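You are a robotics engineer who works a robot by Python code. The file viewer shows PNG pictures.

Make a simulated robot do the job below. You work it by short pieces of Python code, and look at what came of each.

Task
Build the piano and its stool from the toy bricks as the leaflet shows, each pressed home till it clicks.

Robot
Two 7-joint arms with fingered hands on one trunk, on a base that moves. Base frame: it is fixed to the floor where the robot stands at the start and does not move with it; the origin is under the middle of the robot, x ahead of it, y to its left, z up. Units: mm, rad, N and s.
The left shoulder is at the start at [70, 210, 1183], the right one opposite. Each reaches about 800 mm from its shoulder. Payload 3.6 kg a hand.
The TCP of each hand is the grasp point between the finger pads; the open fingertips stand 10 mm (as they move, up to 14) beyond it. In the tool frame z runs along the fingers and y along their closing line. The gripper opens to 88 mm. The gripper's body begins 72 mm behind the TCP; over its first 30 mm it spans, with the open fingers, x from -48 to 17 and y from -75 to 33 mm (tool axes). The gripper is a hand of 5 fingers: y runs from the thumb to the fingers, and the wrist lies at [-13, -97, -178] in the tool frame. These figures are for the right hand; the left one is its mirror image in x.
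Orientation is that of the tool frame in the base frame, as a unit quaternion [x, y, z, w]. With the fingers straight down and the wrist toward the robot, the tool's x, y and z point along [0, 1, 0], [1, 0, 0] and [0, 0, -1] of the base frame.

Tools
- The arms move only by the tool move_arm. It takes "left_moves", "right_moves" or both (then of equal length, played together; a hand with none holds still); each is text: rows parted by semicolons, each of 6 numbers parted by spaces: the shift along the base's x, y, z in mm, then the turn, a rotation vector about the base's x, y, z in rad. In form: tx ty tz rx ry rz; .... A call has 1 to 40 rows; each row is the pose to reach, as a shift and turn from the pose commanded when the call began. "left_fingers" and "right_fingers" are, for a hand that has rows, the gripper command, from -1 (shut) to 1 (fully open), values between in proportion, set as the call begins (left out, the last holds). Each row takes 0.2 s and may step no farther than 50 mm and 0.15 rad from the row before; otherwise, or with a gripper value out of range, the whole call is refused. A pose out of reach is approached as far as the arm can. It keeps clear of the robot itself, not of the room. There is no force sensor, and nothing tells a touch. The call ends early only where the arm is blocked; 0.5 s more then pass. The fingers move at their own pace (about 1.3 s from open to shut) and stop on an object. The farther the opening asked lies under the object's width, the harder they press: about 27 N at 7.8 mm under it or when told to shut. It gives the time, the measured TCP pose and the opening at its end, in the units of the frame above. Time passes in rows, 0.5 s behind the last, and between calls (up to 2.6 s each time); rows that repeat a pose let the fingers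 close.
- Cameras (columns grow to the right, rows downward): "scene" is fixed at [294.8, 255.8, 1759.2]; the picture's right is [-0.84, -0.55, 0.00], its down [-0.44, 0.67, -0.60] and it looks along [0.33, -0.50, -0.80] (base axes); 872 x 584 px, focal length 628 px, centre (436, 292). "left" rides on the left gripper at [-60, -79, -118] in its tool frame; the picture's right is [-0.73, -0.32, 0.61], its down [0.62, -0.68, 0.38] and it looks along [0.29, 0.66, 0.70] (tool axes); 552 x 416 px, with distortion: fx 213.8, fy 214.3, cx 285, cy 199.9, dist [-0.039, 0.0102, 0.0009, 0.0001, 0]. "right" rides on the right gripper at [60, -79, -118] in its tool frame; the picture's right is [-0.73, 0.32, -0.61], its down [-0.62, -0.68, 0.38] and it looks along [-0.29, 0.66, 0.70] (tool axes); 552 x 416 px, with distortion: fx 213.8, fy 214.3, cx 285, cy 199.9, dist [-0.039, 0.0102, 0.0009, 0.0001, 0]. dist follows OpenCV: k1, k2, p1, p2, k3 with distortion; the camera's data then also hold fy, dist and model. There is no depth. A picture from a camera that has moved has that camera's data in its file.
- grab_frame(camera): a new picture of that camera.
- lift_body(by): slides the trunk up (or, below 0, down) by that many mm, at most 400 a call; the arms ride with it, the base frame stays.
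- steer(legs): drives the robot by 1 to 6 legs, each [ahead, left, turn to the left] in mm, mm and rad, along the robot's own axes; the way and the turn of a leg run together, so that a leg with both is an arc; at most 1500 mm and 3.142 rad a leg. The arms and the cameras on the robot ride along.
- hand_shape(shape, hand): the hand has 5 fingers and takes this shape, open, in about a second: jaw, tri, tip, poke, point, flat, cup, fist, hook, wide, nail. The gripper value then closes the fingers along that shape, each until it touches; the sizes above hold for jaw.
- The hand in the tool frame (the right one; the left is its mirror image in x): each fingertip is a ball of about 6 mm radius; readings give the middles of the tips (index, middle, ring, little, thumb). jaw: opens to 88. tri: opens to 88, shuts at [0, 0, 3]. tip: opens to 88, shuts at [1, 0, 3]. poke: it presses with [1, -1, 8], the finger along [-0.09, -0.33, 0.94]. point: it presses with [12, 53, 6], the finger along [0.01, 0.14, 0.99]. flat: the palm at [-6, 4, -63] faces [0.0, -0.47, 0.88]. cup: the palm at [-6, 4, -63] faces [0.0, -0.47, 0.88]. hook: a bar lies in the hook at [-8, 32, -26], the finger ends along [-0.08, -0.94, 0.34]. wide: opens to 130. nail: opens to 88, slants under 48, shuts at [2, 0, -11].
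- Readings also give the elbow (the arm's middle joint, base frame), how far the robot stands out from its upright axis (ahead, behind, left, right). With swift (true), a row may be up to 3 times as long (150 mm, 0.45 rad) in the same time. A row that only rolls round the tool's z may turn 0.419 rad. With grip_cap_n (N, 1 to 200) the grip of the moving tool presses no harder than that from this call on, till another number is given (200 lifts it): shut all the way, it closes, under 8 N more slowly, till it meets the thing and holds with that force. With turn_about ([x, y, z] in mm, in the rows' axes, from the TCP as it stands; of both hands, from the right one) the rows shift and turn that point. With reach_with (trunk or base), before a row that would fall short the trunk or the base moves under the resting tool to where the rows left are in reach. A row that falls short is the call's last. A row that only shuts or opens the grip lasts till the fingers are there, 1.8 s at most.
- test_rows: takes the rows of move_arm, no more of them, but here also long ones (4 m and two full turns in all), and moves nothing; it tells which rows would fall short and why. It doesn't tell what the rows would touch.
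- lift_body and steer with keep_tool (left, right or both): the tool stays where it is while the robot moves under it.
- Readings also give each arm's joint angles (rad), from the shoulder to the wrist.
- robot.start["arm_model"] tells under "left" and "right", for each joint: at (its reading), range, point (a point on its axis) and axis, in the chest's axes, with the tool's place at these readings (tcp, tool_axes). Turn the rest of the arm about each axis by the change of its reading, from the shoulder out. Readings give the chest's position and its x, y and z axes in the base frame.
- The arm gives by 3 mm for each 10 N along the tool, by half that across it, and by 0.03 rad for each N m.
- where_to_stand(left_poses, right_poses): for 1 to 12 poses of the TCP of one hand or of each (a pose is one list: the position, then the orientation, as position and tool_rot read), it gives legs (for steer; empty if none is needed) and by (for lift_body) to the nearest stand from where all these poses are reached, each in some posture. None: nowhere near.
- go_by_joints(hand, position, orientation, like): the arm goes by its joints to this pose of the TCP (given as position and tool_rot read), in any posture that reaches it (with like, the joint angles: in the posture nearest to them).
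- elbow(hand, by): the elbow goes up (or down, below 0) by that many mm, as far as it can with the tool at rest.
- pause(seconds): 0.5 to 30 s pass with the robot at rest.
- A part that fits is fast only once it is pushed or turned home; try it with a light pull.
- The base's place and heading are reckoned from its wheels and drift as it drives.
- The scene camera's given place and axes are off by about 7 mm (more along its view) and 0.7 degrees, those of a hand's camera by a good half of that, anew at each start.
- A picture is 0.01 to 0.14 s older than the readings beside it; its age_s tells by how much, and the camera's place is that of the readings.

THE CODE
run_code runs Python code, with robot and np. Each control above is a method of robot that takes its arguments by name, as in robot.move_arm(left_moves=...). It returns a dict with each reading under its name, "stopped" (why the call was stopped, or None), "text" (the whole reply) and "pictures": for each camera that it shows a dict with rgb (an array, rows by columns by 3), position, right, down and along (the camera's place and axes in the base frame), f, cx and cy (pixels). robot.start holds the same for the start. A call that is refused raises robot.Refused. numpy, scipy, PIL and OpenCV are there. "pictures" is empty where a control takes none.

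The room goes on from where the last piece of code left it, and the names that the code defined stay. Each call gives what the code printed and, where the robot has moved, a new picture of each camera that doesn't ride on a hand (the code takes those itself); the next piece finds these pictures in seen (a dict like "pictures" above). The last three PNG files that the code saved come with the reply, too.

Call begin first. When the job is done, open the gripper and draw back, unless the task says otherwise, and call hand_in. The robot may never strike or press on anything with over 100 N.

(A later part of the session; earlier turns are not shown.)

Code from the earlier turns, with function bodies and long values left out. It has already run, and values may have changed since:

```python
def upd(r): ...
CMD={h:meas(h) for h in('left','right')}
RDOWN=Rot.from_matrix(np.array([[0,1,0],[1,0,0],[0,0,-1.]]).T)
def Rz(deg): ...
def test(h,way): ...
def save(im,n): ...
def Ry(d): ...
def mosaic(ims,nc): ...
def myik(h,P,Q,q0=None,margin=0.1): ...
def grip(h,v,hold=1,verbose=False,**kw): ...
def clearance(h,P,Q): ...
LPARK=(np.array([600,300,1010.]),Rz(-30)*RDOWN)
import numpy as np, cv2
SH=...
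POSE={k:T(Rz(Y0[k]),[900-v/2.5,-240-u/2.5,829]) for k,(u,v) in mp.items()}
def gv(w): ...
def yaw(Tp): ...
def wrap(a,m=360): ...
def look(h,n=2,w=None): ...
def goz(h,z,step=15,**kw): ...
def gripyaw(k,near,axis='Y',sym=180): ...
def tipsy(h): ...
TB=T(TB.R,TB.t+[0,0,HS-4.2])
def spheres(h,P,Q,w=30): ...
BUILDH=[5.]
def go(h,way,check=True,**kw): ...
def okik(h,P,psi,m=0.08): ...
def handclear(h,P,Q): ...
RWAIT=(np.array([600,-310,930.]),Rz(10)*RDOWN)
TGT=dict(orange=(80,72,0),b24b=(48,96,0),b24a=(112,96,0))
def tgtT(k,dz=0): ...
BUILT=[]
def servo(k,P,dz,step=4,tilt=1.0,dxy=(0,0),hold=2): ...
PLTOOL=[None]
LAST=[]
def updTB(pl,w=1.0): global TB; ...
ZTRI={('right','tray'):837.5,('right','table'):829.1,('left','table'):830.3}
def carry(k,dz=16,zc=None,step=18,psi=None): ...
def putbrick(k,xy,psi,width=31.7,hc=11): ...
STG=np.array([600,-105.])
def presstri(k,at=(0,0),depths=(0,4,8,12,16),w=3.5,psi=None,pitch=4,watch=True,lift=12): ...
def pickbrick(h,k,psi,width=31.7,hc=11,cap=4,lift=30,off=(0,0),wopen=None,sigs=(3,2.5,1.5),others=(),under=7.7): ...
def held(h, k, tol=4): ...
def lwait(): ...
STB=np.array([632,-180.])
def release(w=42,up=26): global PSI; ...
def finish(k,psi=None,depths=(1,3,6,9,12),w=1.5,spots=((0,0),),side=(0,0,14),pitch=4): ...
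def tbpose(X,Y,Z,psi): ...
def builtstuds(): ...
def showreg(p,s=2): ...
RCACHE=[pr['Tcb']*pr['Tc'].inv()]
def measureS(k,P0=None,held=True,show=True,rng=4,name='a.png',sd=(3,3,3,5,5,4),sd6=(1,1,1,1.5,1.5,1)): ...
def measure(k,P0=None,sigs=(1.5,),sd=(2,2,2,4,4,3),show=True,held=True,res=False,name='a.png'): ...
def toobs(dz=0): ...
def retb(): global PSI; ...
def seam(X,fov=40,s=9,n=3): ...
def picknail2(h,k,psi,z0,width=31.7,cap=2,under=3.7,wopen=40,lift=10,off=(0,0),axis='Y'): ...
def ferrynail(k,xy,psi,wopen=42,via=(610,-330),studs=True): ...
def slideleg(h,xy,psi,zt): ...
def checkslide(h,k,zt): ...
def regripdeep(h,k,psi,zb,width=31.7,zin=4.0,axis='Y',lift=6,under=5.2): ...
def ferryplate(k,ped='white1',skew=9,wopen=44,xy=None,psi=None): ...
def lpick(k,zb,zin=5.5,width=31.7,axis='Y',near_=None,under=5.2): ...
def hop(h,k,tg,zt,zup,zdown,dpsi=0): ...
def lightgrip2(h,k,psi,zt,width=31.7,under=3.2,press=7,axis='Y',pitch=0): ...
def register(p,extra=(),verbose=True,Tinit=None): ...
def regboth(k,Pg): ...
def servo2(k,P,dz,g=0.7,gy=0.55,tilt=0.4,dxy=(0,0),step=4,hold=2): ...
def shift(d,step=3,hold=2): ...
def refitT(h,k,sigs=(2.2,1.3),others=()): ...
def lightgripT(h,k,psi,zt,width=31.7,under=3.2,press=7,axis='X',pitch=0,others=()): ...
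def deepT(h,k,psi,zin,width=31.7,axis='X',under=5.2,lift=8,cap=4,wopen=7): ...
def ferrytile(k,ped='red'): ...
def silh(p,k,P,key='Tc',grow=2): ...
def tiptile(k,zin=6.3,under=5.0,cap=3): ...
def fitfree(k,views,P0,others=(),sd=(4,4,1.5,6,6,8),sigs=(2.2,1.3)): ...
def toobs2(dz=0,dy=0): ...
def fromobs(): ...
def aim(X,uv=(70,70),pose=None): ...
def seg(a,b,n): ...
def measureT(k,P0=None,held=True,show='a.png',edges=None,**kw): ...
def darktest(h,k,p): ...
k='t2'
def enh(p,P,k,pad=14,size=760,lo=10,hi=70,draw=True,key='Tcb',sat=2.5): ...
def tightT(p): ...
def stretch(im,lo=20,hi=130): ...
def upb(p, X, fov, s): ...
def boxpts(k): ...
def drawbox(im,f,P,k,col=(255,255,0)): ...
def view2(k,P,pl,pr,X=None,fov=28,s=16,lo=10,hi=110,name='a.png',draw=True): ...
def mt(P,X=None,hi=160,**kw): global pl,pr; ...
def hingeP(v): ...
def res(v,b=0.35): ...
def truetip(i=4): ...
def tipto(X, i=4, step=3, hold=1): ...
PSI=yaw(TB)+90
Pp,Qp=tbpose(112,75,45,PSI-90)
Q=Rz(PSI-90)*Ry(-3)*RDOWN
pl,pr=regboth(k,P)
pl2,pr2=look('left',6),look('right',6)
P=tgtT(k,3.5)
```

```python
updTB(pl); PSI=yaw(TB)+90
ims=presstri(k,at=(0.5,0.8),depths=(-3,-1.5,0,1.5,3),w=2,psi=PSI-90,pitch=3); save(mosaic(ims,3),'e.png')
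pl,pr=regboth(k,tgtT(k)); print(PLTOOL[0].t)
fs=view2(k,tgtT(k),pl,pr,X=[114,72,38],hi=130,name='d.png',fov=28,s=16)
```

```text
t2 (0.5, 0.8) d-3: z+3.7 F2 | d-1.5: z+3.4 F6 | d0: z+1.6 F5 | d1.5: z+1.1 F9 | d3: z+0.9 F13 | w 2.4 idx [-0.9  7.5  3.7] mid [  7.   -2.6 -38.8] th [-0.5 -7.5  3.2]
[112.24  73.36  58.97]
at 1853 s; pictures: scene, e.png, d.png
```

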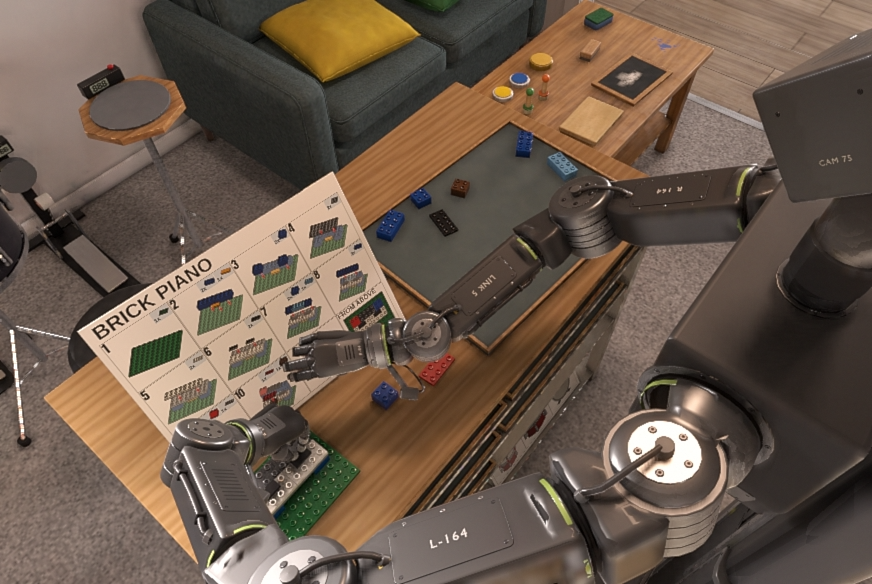

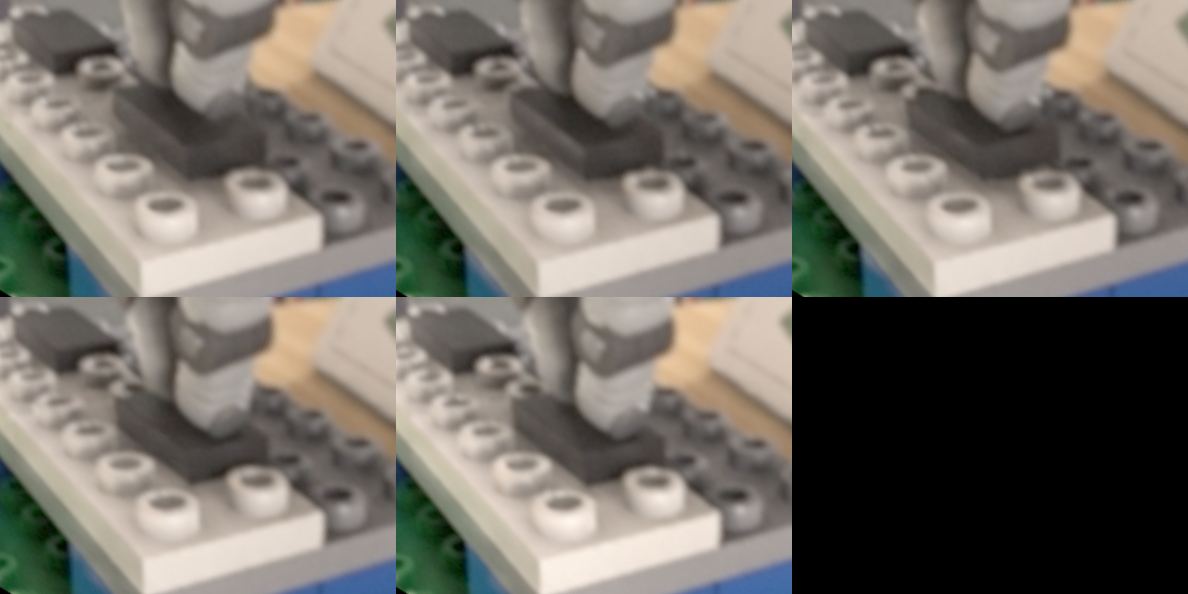

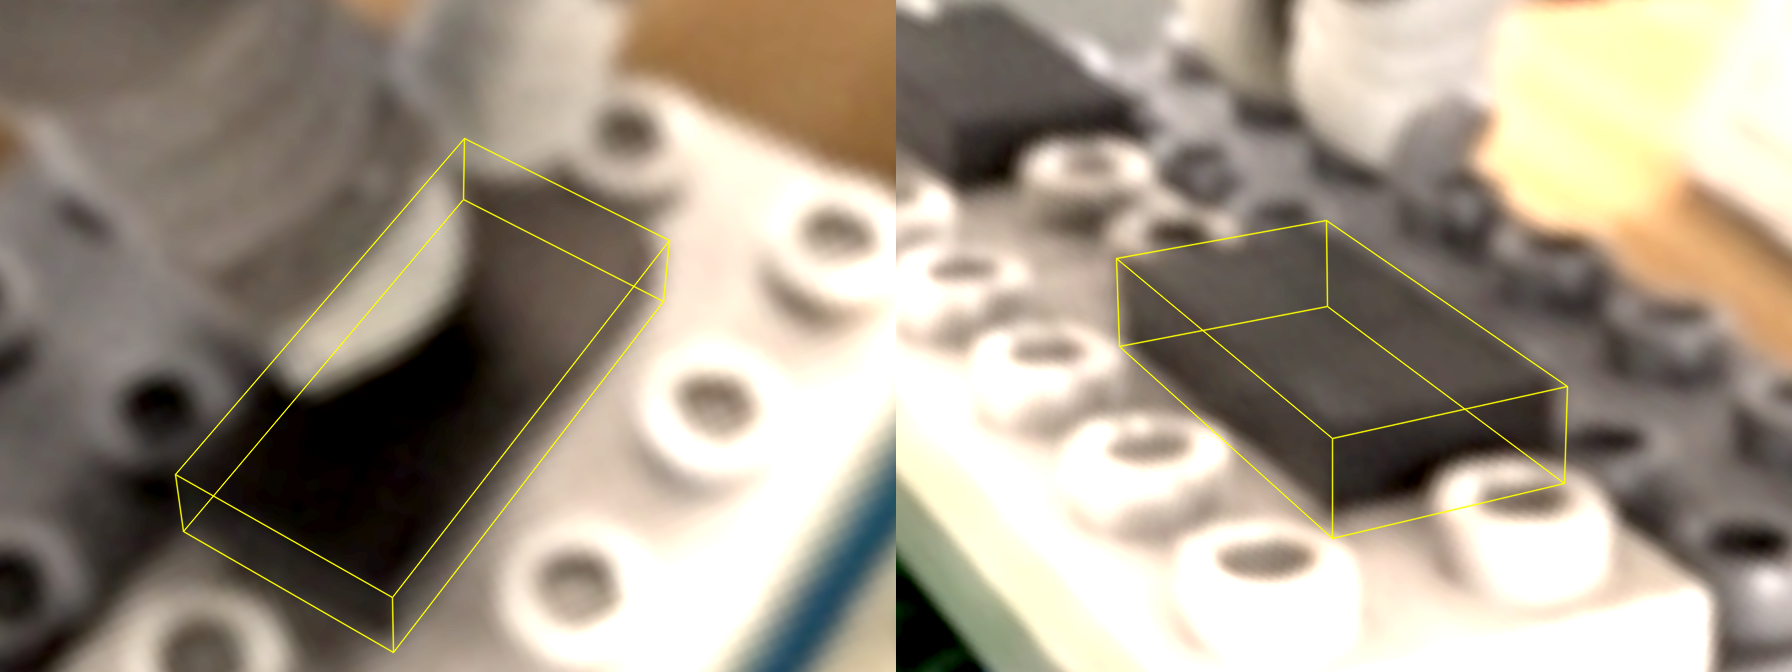

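```python
updTB(pl); PSI=yaw(TB)+90
ims=presstri(k,at=(2.5,0.3),depths=(0,2,4,6,8),w=2,psi=PSI-90,pitch=0); save(mosaic(ims,3),'e.png')
pl,pr=regboth(k,tgtT(k)); print(PLTOOL[0].t)
fs=view2(k,tgtT(k),pl,pr,X=[114,72,38],hi=130,name='c.png',fov=28,s=16)
```

```text
t2 (2.5, 0.3) d0: z+1.5 F5 | d2: z+0.2 F7 | d4: z-0.0 F13 | d6: z-0.2 F19 | d8: z-0.0 F27 | w 2.2 idx [-0.8  5.6  3.2] mid [  7.   -2.6 -38.8] th [-0.1 -7.3  2.1]
[115.11  72.33  59.46]
at 1860 s; pictures: scene, e.png, c.png
```

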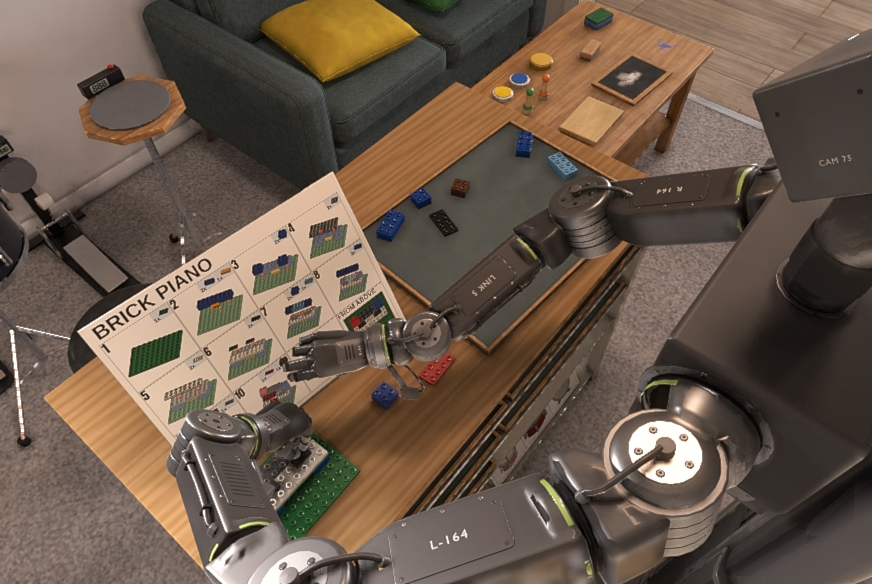

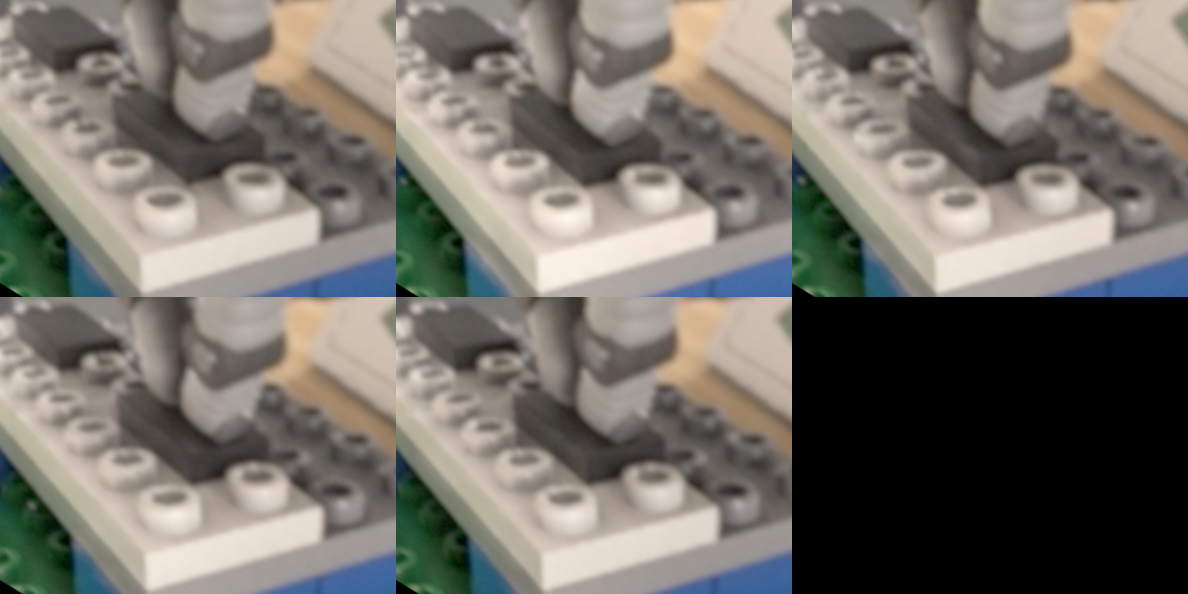

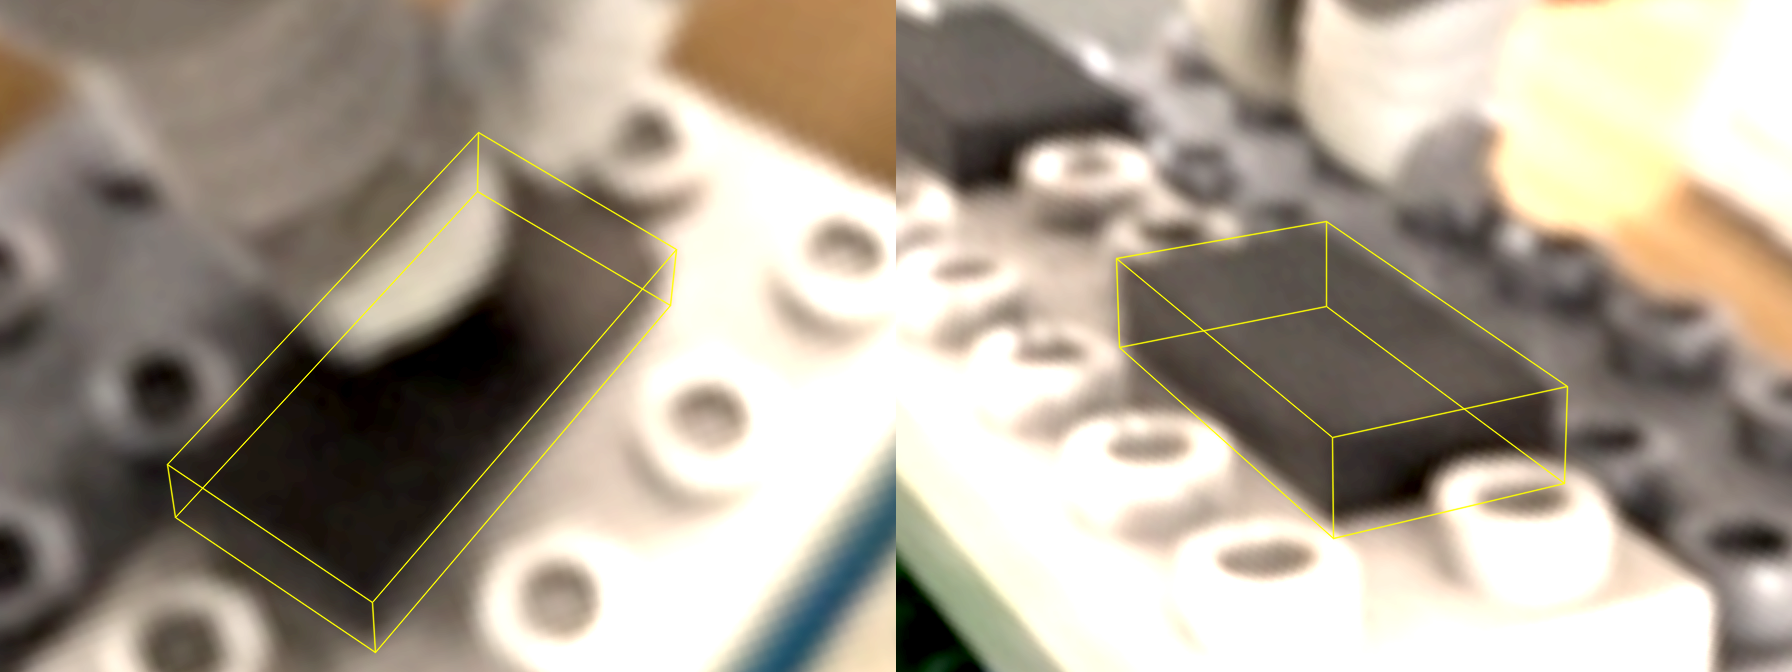

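```python
updTB(pl); PSI=yaw(TB)+90
ims=presstri(k,at=(-2,0.5),depths=(0,2,5,7),w=2,psi=PSI-90,pitch=2,lift=30)
pl,pr=regboth(k,tgtT(k)); print(PLTOOL[0].t); LAST[:]=[pl,pr]
fs=view2(k,tgtT(k),pl,pr,X=[110,72,36],lo=0,hi=230,name='d.png',fov=34,s=13)
BUILT.append(k); updTB(pl); PSI=yaw(TB)+90; print(TB.t,yaw(TB),BUILT)
for n in TGT:
    if n not in BUILT: print(n,TGT[n],SH[n],POSE[n].t.round(1),round(yaw(POSE[n]),1))
print(ZTRI,STG,STB,RWAIT[0],LPARK[0])
```

```text
t2 (-2, 0.5) d0: z+0.9 F3 | d2: z-0.2 F6 | d5: z-0.7 F14 | d7: z-0.3 F22 | w 0.2 idx [-0.3  7.2  4.7] mid [  7.   -2.6 -38.8] th [-0.2 -7.5  2.6]
[109.26  72.99  77.81]
[602.15 196.93 828.2 ] -94.34656193229411 ['orange', 'b24b', 'b24a', 'b22a', 'b22b', 'grey1', 'grey2', 'white1', 'white2', 't1', 't2']
lblue (80, 96, 25.6) (4, 2, 3, 'brick') [ 632.2 -723.4  830.3] -26.6
b22c (32, 96, 25.6) (2, 2, 3, 'brick') [ 829.7 -480.7  830.3] -24.4
b22d (128, 96, 25.6) (2, 2, 3, 'brick') [632.  -85.  821.8] -6.0
b24c (48, 96, 44.8) (4, 2, 3, 'brick') [ 835.7 -386.7  830.3] -74.3
b24d (112, 96, 44.8) (4, 2, 3, 'brick') [ 733.2 -741.8  830.3] -66.3
slope (32, 96, 64) (2, 2, 3, 'slope') [ 548.6 -700.1  830.3] -109.4
blk (80, 96, 64) (4, 2, 1, 'brick') [ 759.9 -453.3  830.3] -26.1
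brown (80, 16, 0) (2, 2, 3, 'brick') [ 779.8 -550.1  830.3] 13.7
red (80, 16, 19.2) (4, 2, 1, 'brick') [ 592.1 -175.1  821.8] 88.1
{('right', 'tray'): 837.5, ('right', 'table'): 829.1, ('left', 'table'): 830.3} [ 600. -105.] [ 632. -180.] [ 600. -310.  930.] [ 600.  300. 1010.]
at 1868 s; pictures: scene, d.png
```

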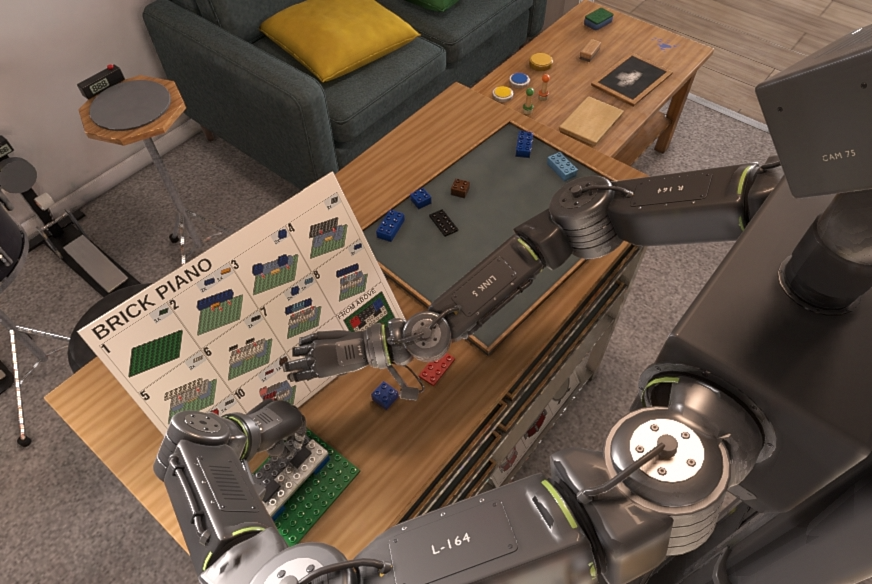

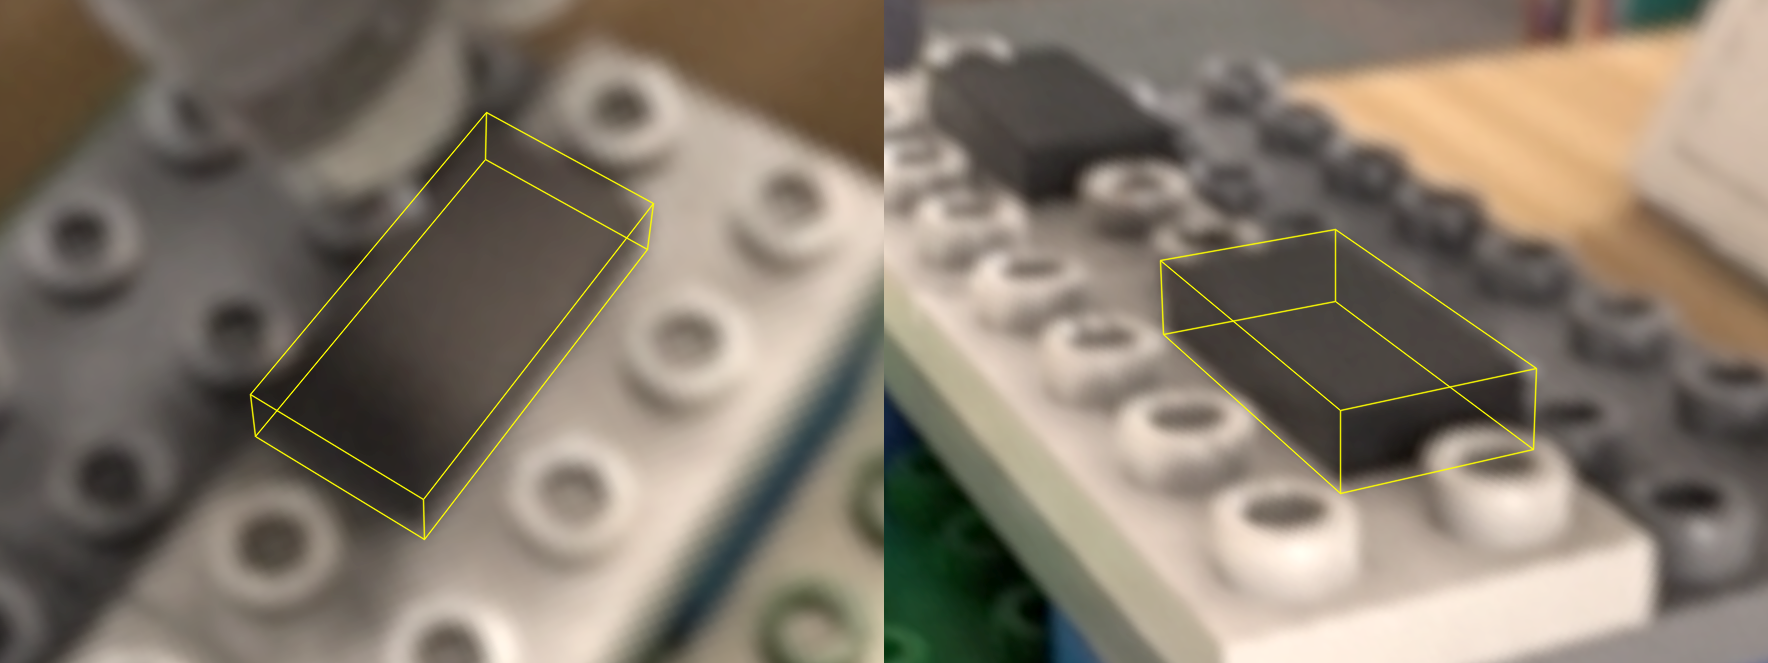

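```python
go('left',[(np.r_[CMD['left'][0][:2],930],None),((640,170,930),Rz(PSI)*RDOWN)],step=20,astep=0.12,verbose=False)
upd(robot.hand_shape(shape='tri',hand='left')); grip('left',gv(46),hold=1)
fromobs()
for n in ['b22c','lblue','b24c','b24d','slope','brown']:
    y=yaw(POSE[n]); print(n,round(y),[(round(wrap(y+a,360)),myik('right',np.r_[POSE[n].t[:2],843],Rz(y+a)*RDOWN) is not None) for a in(0,90,180,270)])
```

```text
b22c -24 [(-24, True), (66, False), (156, False), (-114, False)]
lblue -27 [(-27, True), (63, False), (153, False), (-117, True)]
b24c -74 [(-74, False), (16, True), (106, False), (-164, False)]
b24d -66 [(-66, True), (24, False), (114, False), (-156, False)]
slope -109 [(-109, True), (-19, True), (71, True), (161, False)]
brown 14 [(14, True), (104, False), (-166, False), (-76, True)]
at 1878 s; pictures: scene
```

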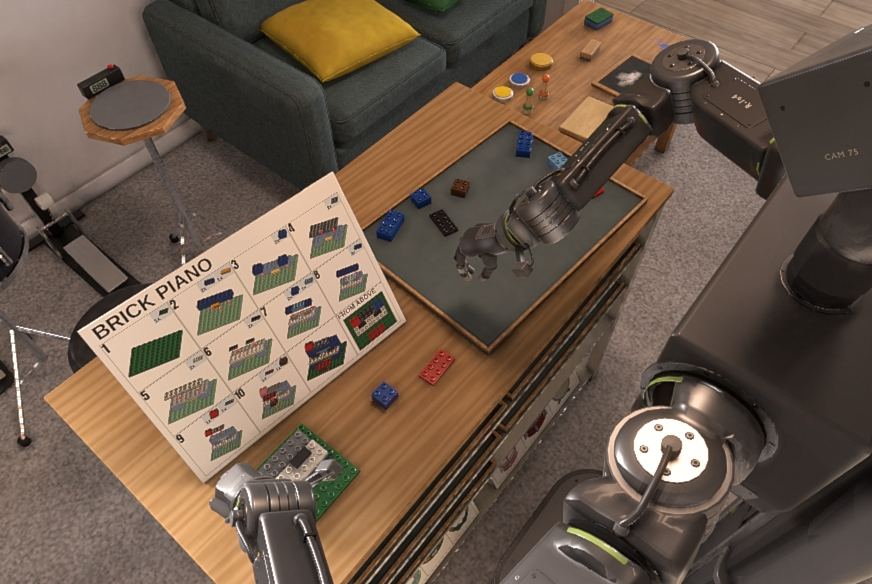

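```python
POSE['b22c'],POSE['b22d']=POSE['b22d'],POSE['b22c']
k='b22c'
ims=pickbrick('left',k,gripyaw(k,PSI,sym=90),hc=15.5)
print(held('left',k)); save(mosaic(ims,2),'e.png')
```

```text
b22c T(t=[631.81 -83.41 821.8 ], ypr=[-4.63  0.    0.  ]) d [-0.19  1.59  1.42] sd [0.1  0.1  0.32] rms [6.0]
b22c gap 27.6 w 27.7
 in hand: dz [1.35] rms [7.0]
True
at 1888 s; pictures: scene, e.png
```

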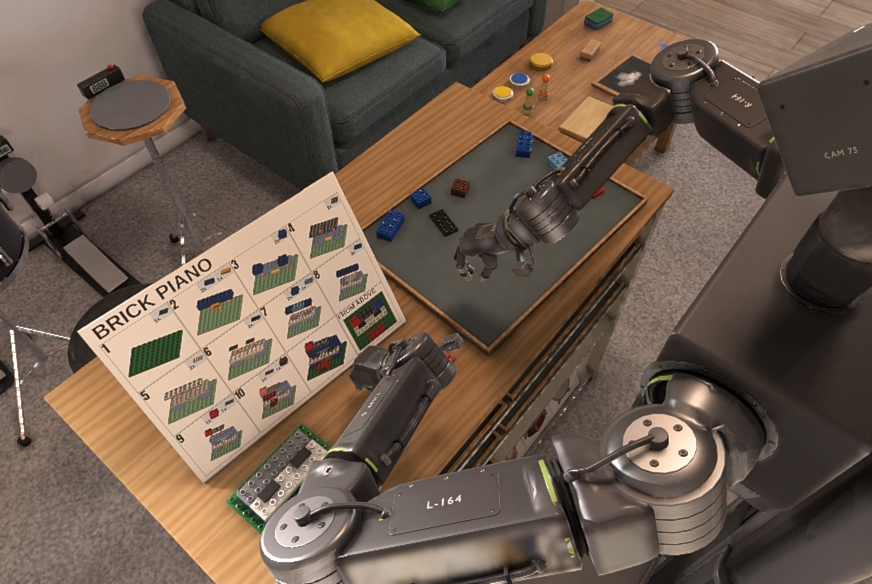

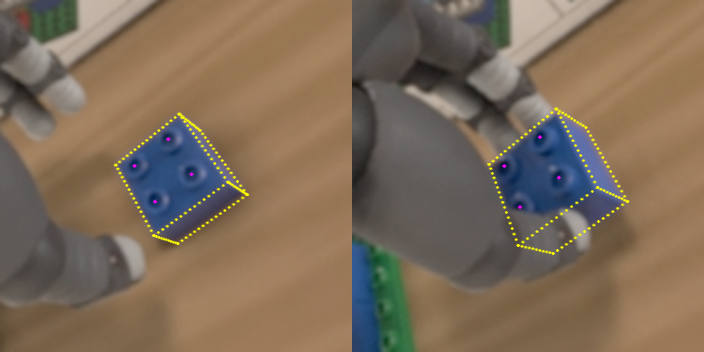

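```python
carry(k,20,psi=PSI); toobs(26)
P=measureS(k)
```

```text
b22c studs [ 0.53 -0.99 20.76  0.03 -0.11 -0.23] render [-0.4  -0.76 20.61  0.15  1.09  0.47] studs at that z [-0.2  -0.84  0.49] n 48 22 cmd-true [-0.43  0.78 -0.86]
at 1897 s; pictures: scene, a.png
```

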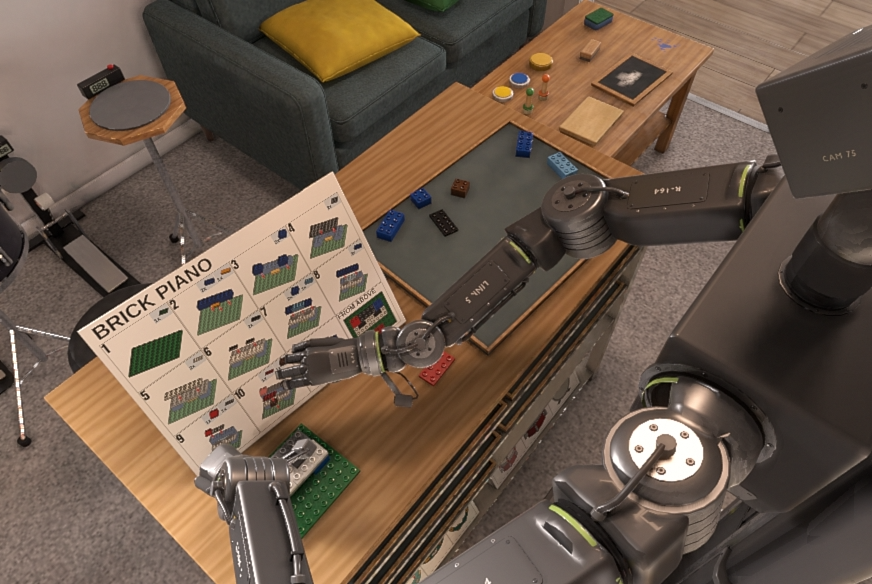

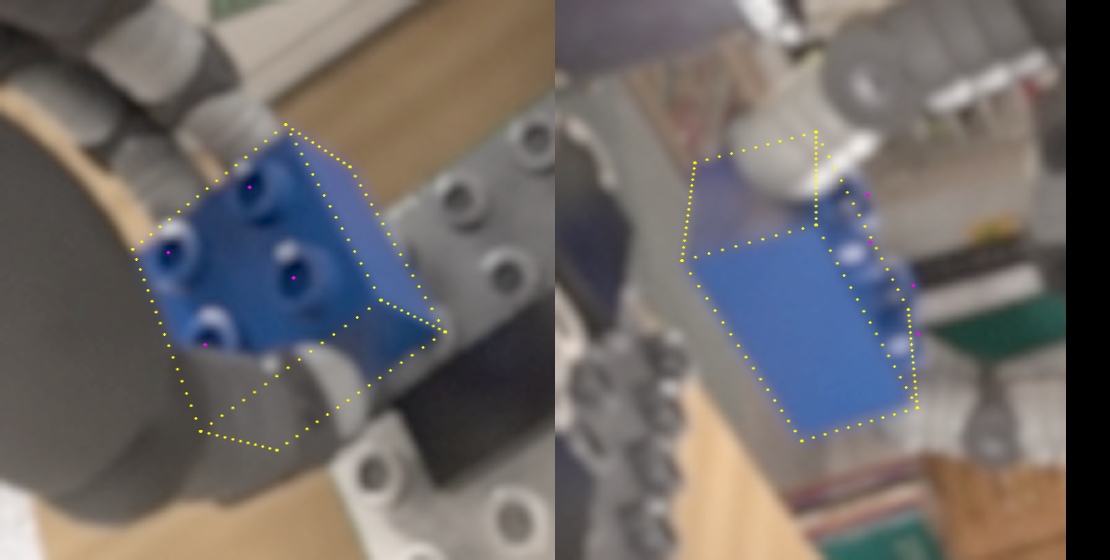

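```python
servo(k,P,15,dxy=(0,1.8)); P=measureS(k,show=False)
servo2(k,P,5.8,dxy=(0,1.2),g=1.0); P=measureS(k,name='b.png')
```

```text
b22c studs [-0.25  2.4  14.76  0.16  0.29  0.03] render [-0.66  2.83 14.36  0.32  0.54 -0.34] studs at that z [-0.48  2.8  -0.32] n 46 19 cmd-true [-0.17  0.21 -0.66]
b22c studs [ 1.04  1.29  5.39  0.24  0.57 -0.31] render [ 1.19  0.32  5.81 -0.85 -0.09  0.37] studs at that z [1.47 0.35 0.41] n 45 21 cmd-true [-1.22  0.13 -0.27]
at 1900 s; pictures: scene, b.png
```

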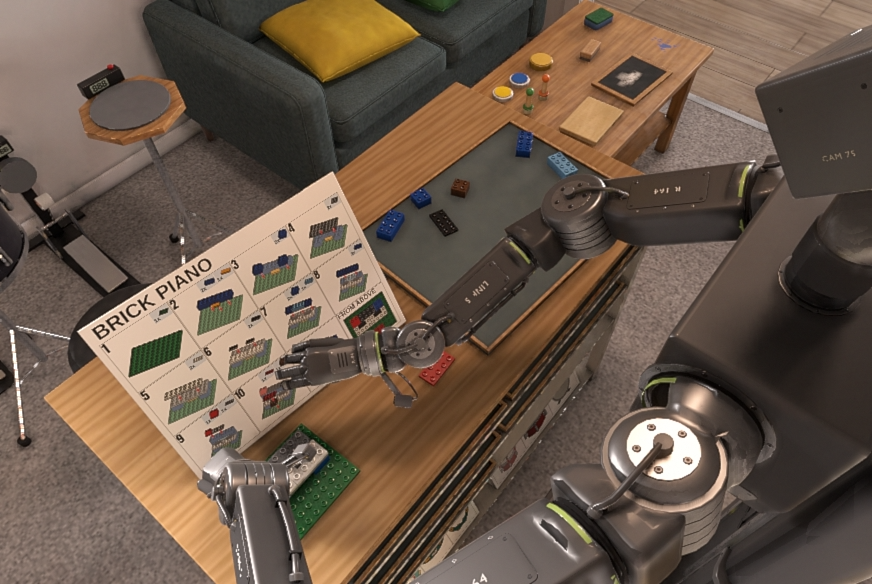

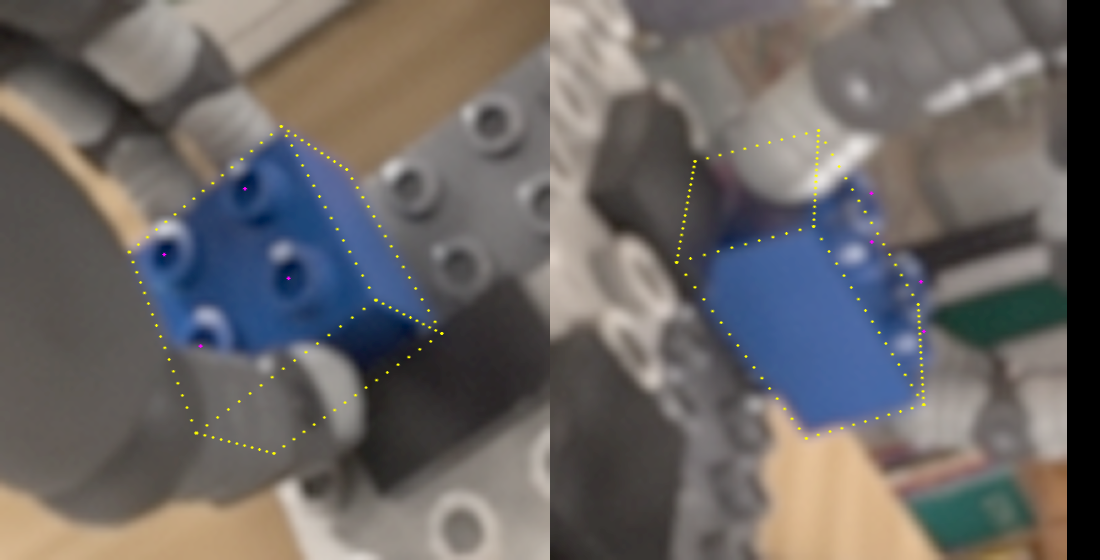

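```python
shift([-0.9,-0.6,-0.4],step=1); P=measureS(k,show=False)
```

```text
b22c studs [-0.14 -0.11  5.79 -0.89 -0.03  0.4 ] render [-0.24 -0.35  5.9  -1.53 -0.14  0.33] studs at that z [-0.   -0.48  0.34] n 45 20 cmd-true [-0.6   0.01 -0.65]
at 1901 s; pictures: scene
```

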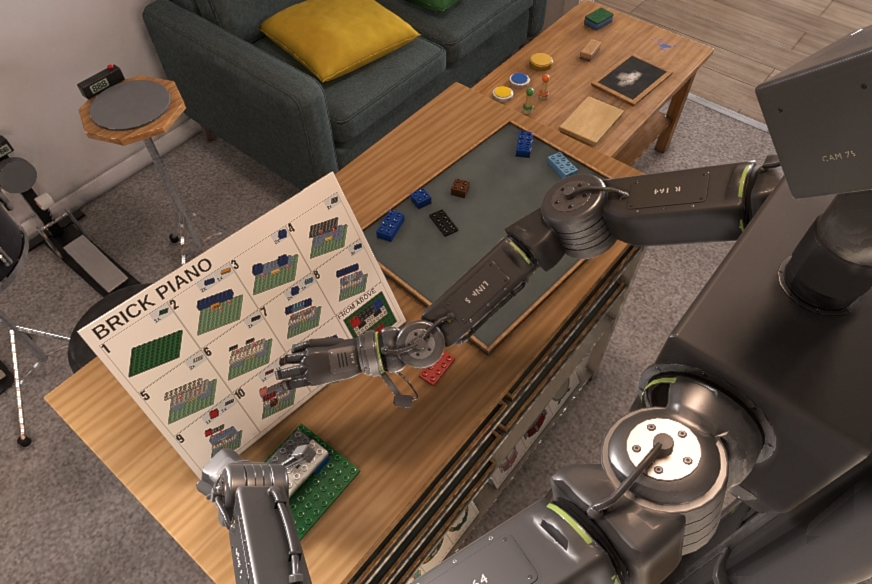

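```python
shift([0.1,0.3,-2.3],step=1); P=measureS(k,name='c.png'); print(PLTOOL[0].t,truetip(),tipsy('left'))
```

```text
b22c studs [ 0.16 -1.05  3.96 -1.5  -0.12  0.42] render [-0.23 -0.96  4.03 -1.1   0.08  0.6 ] studs at that z [ 0.03 -0.92  0.64] n 44 20 cmd-true [-0.66  0.95 -1.04]
[32.34 95.82 47.78] [32.5  74.5  44.29] w 27.1 idx [-7.1 19.2  3. ] mid [ 6.8 20.   3.1] th [ -0.3 -21.3   3.6]
at 1902 s; pictures: scene, c.png
```

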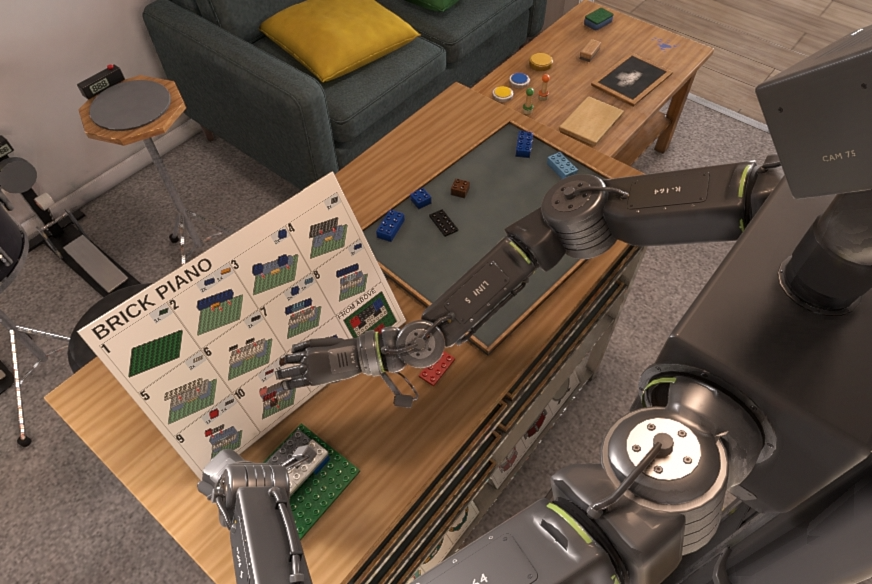

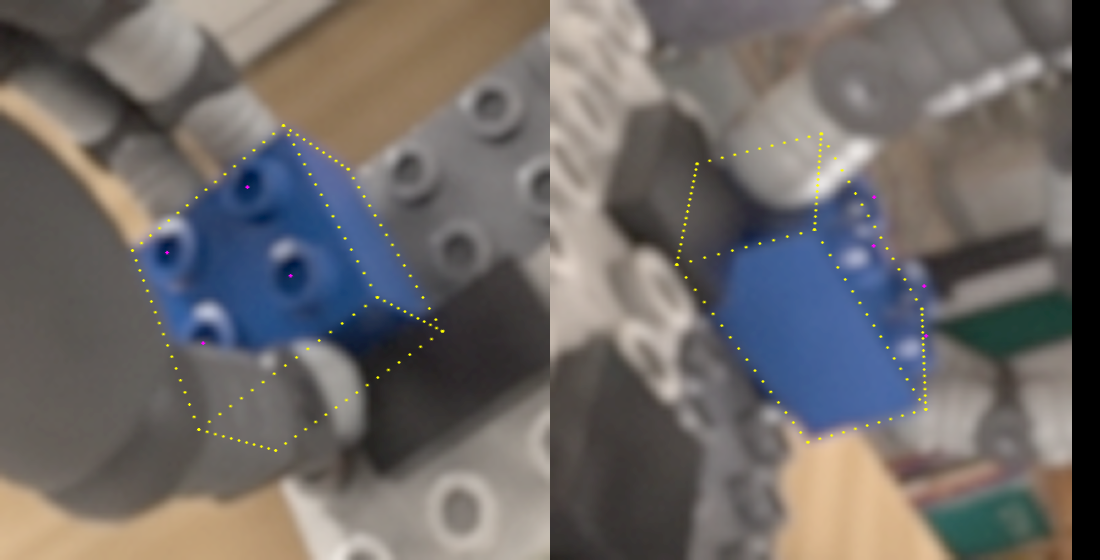

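```python
shift([0,0.4,0],step=1,hold=1)
release(42,22)
P=measureS(k,P0=tgtT(k,3.5),held=False,name='a.png',sd=(1.5,1.5,1,2,2,3))
```

```text
b22c studs [-0.5  -0.22  3.48 -0.48  0.31  0.43] render [ 0.38 -0.69  3.64 -0.8  -1.21 -0.18] studs at that z [ 0.19 -0.44  0.13] n 47 20 cmd-true [-0.21  1.43 -0.06]
at 1905 s; pictures: scene, a.png
```

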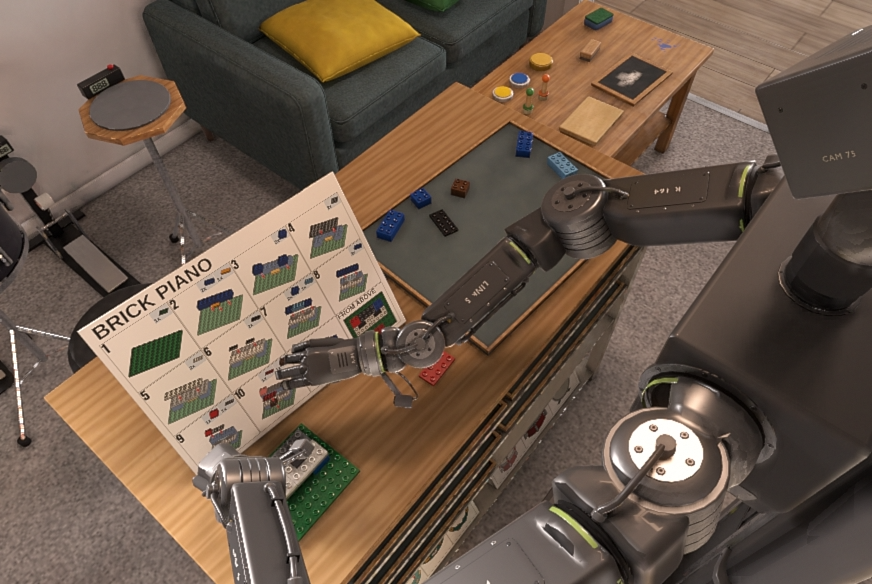

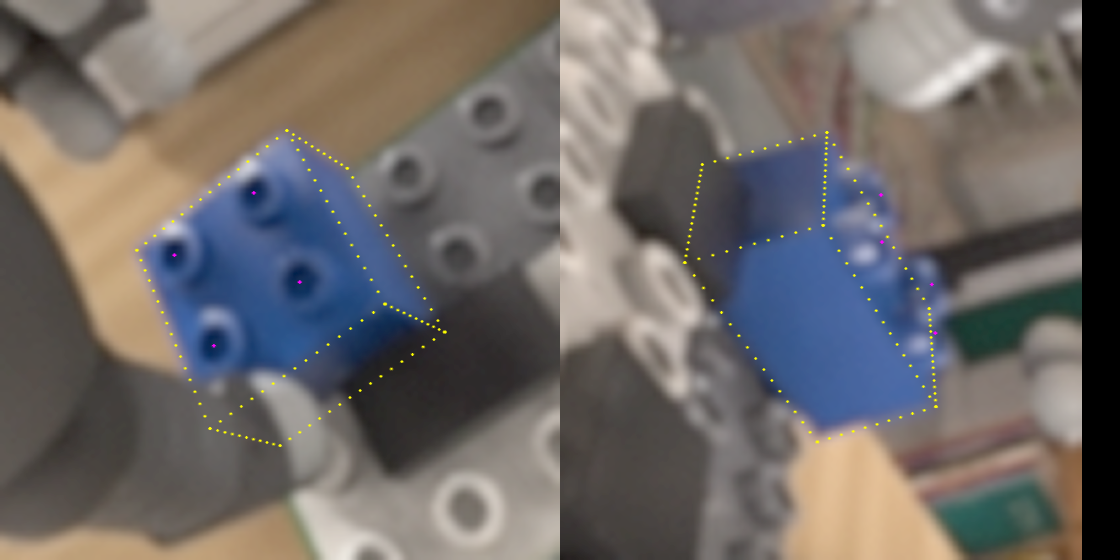

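```python
updTB(LAST[0]); PSI=yaw(TB)+90
P=finish(k,PSI,depths=(-2,0,2,4,7,9))
```

```text
b22c (0, 0) d-2: z+2.4 F1 | d0: z+2.0 F7 | d2: z+1.3 F11 | d4: z+0.8 F16 | d7: z-0.2 F23 | d9: z-2.2 F23 | w 4.3 idx [-6.2  5.2  3.7] mid [7.4 3.5 1.8] th [ 0.1 -4.7  1.1]
b22c off [ 0.05 -0.75  0.01 -0.88 -0.14 -0.33] sd [0.16 0.13 0.2  0.45 0.58 0.35] rms [13.2, 11.0] studs 44 22 cmd-true [-0.56 -1.61 -1.1 ]
at 1916 s; pictures: scene, e.png, a.png
```

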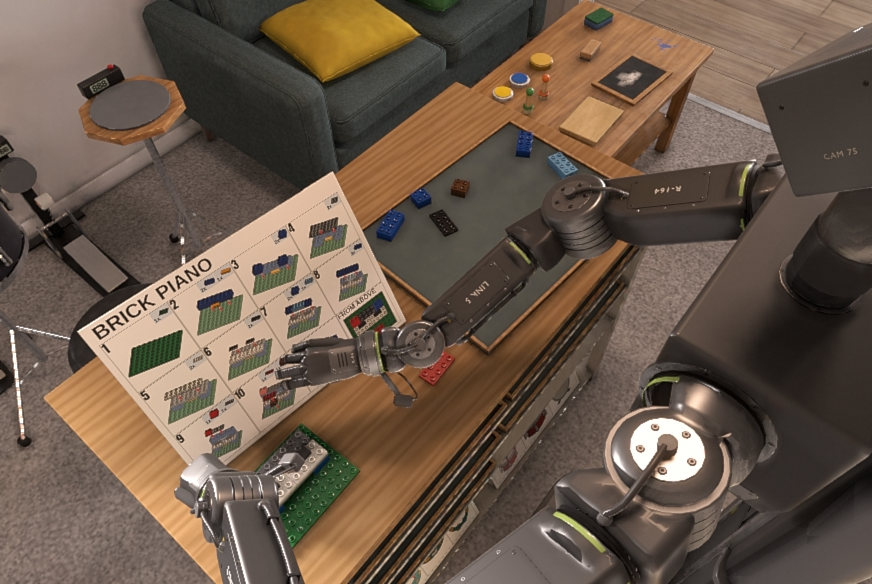

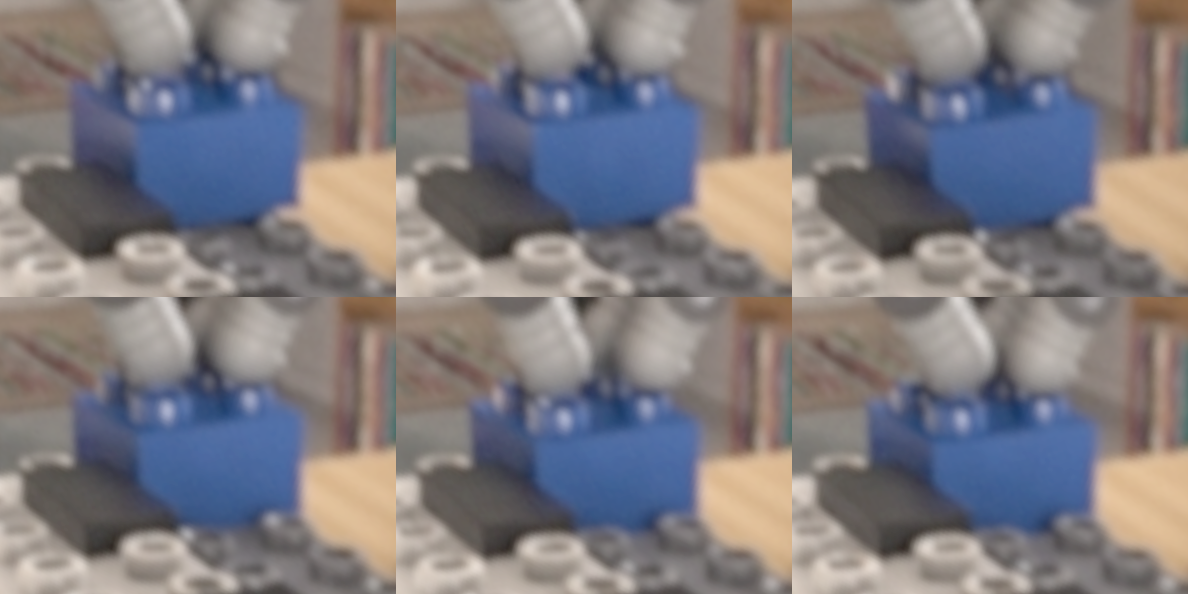

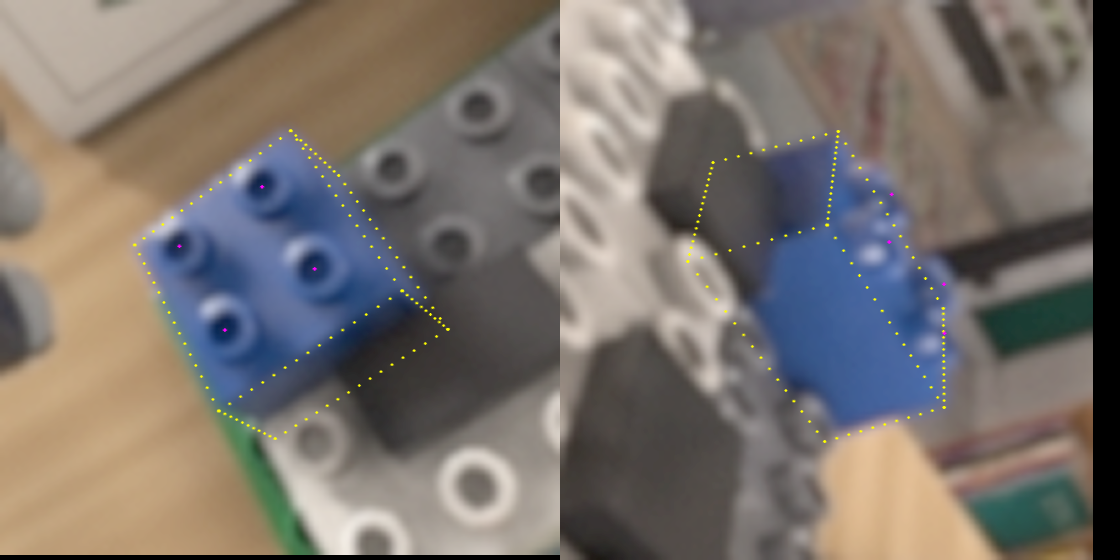

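```python
BUILT.append(k); updTB(LAST[0]); PSI=yaw(TB)+90; BUILDH[0]=49.2; print(TB.t,yaw(TB))
lwait(); fromobs()
k2='lblue'
for ps in(-117,-27):
    way=[((620,-520,910),Rz(ps/2)*RDOWN),(np.r_[POSE[k2].t[:2],890],Rz(ps)*RDOWN),(np.r_[POSE[k2].t[:2],842],None),(np.r_[POSE[k2].t[:2],895],None),((600,-300,895),Rz(ps/2)*RDOWN)]
    print(ps,test('right',way)[:300])
print(okik('right',np.array([560,-95,835.]),-4),okik('left',np.array([560,-95,835.]),-4),okik('right',np.array([600,-95,835.]),-94),okik('right',np.array([600,-95,835.]),86))
```

```text
[602.84 198.44 828.2 ] -94.52740689236252
-117 every row is in reach
right fingertips at the last pose, as now bent (base frame): [[612.0, -305.0, 891.0], [599.0, -313.0, 892.0], [579.0, -307.0, 941.0], [569.0, -310.0, 947.0], [595.0, -290.0, 892.0]]
-27 every row is in reach
right fingertips at the last pose, as now bent (base frame): [[611.0, -295.0, 891.0], [609.0, -310.0, 892.0], [590.0, -319.0, 941.0], [585.0, -329.0, 947.0], [589.0, -297.0, 892.0]]
True True False True
at 1921 s; pictures: scene
```

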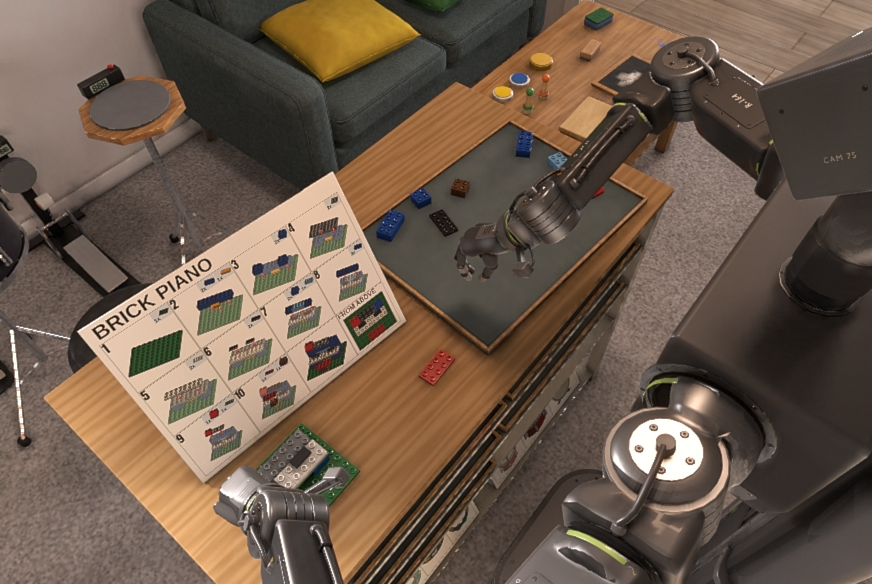

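```python
go('right',[((620,-520,910),Rz(-58)*RDOWN)],step=30,astep=0.12,verbose=False)
ims=pickbrick('right',k2,gripyaw(k2,-110),wopen=44)
print(held('right',k2)); save(mosaic(ims,2),'e.png')
```

```text
lblue T(t=[ 630.92 -722.07  830.3 ], ypr=[-26.45   0.     0.  ]) d [-1.27  1.36  0.12] sd [0.07 0.06 0.15] rms [11.5]
lblue gap 28.6 w 28.4
 in hand: dz [3.71] rms [14.7]
True
at 1934 s; pictures: scene, e.png
```

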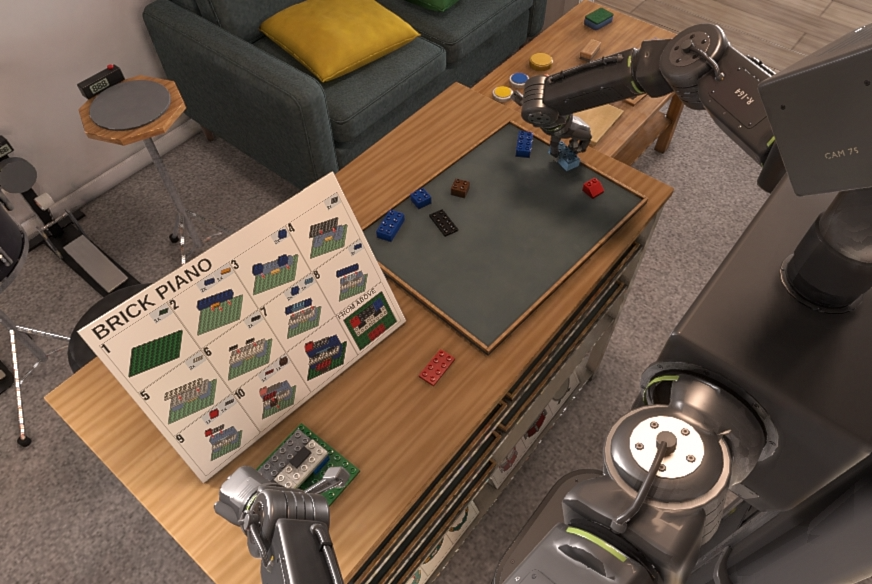

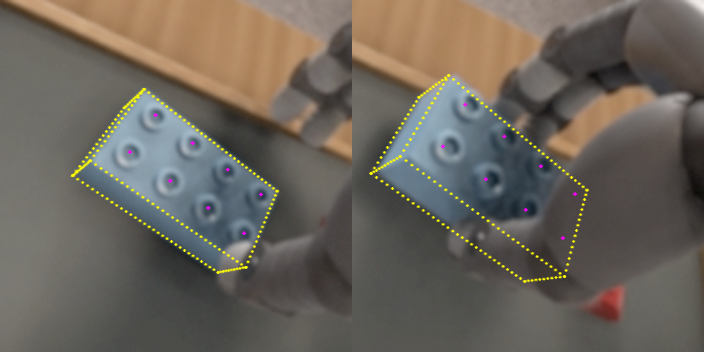

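```python
putbrick(k2,np.array([605,-85.]),PSI); print(POSE[k2])
go('right',[(np.r_[CMD['right'][0][:2],900],None),RWAIT],step=35,verbose=False)
k=k2
ims=pickbrick('left',k,gripyaw(k,PSI),hc=15)
print(held('left',k)); save(mosaic(ims,2),'c.png')
```

```text
carried: gap 27.9
T(t=[605.  -85.  821.8], ypr=[85.47  0.    0.  ])
lblue T(t=[606.02 -86.25 821.8 ], ypr=[86.33  0.    0.  ]) d [ 1.02 -1.25  0.85] sd [0.05 0.06 0.12] rms [6.6]
lblue gap 27.9 w 29.1
 in hand: dz [-0.73] rms [11.0]
True
at 1959 s; pictures: scene, c.png
```

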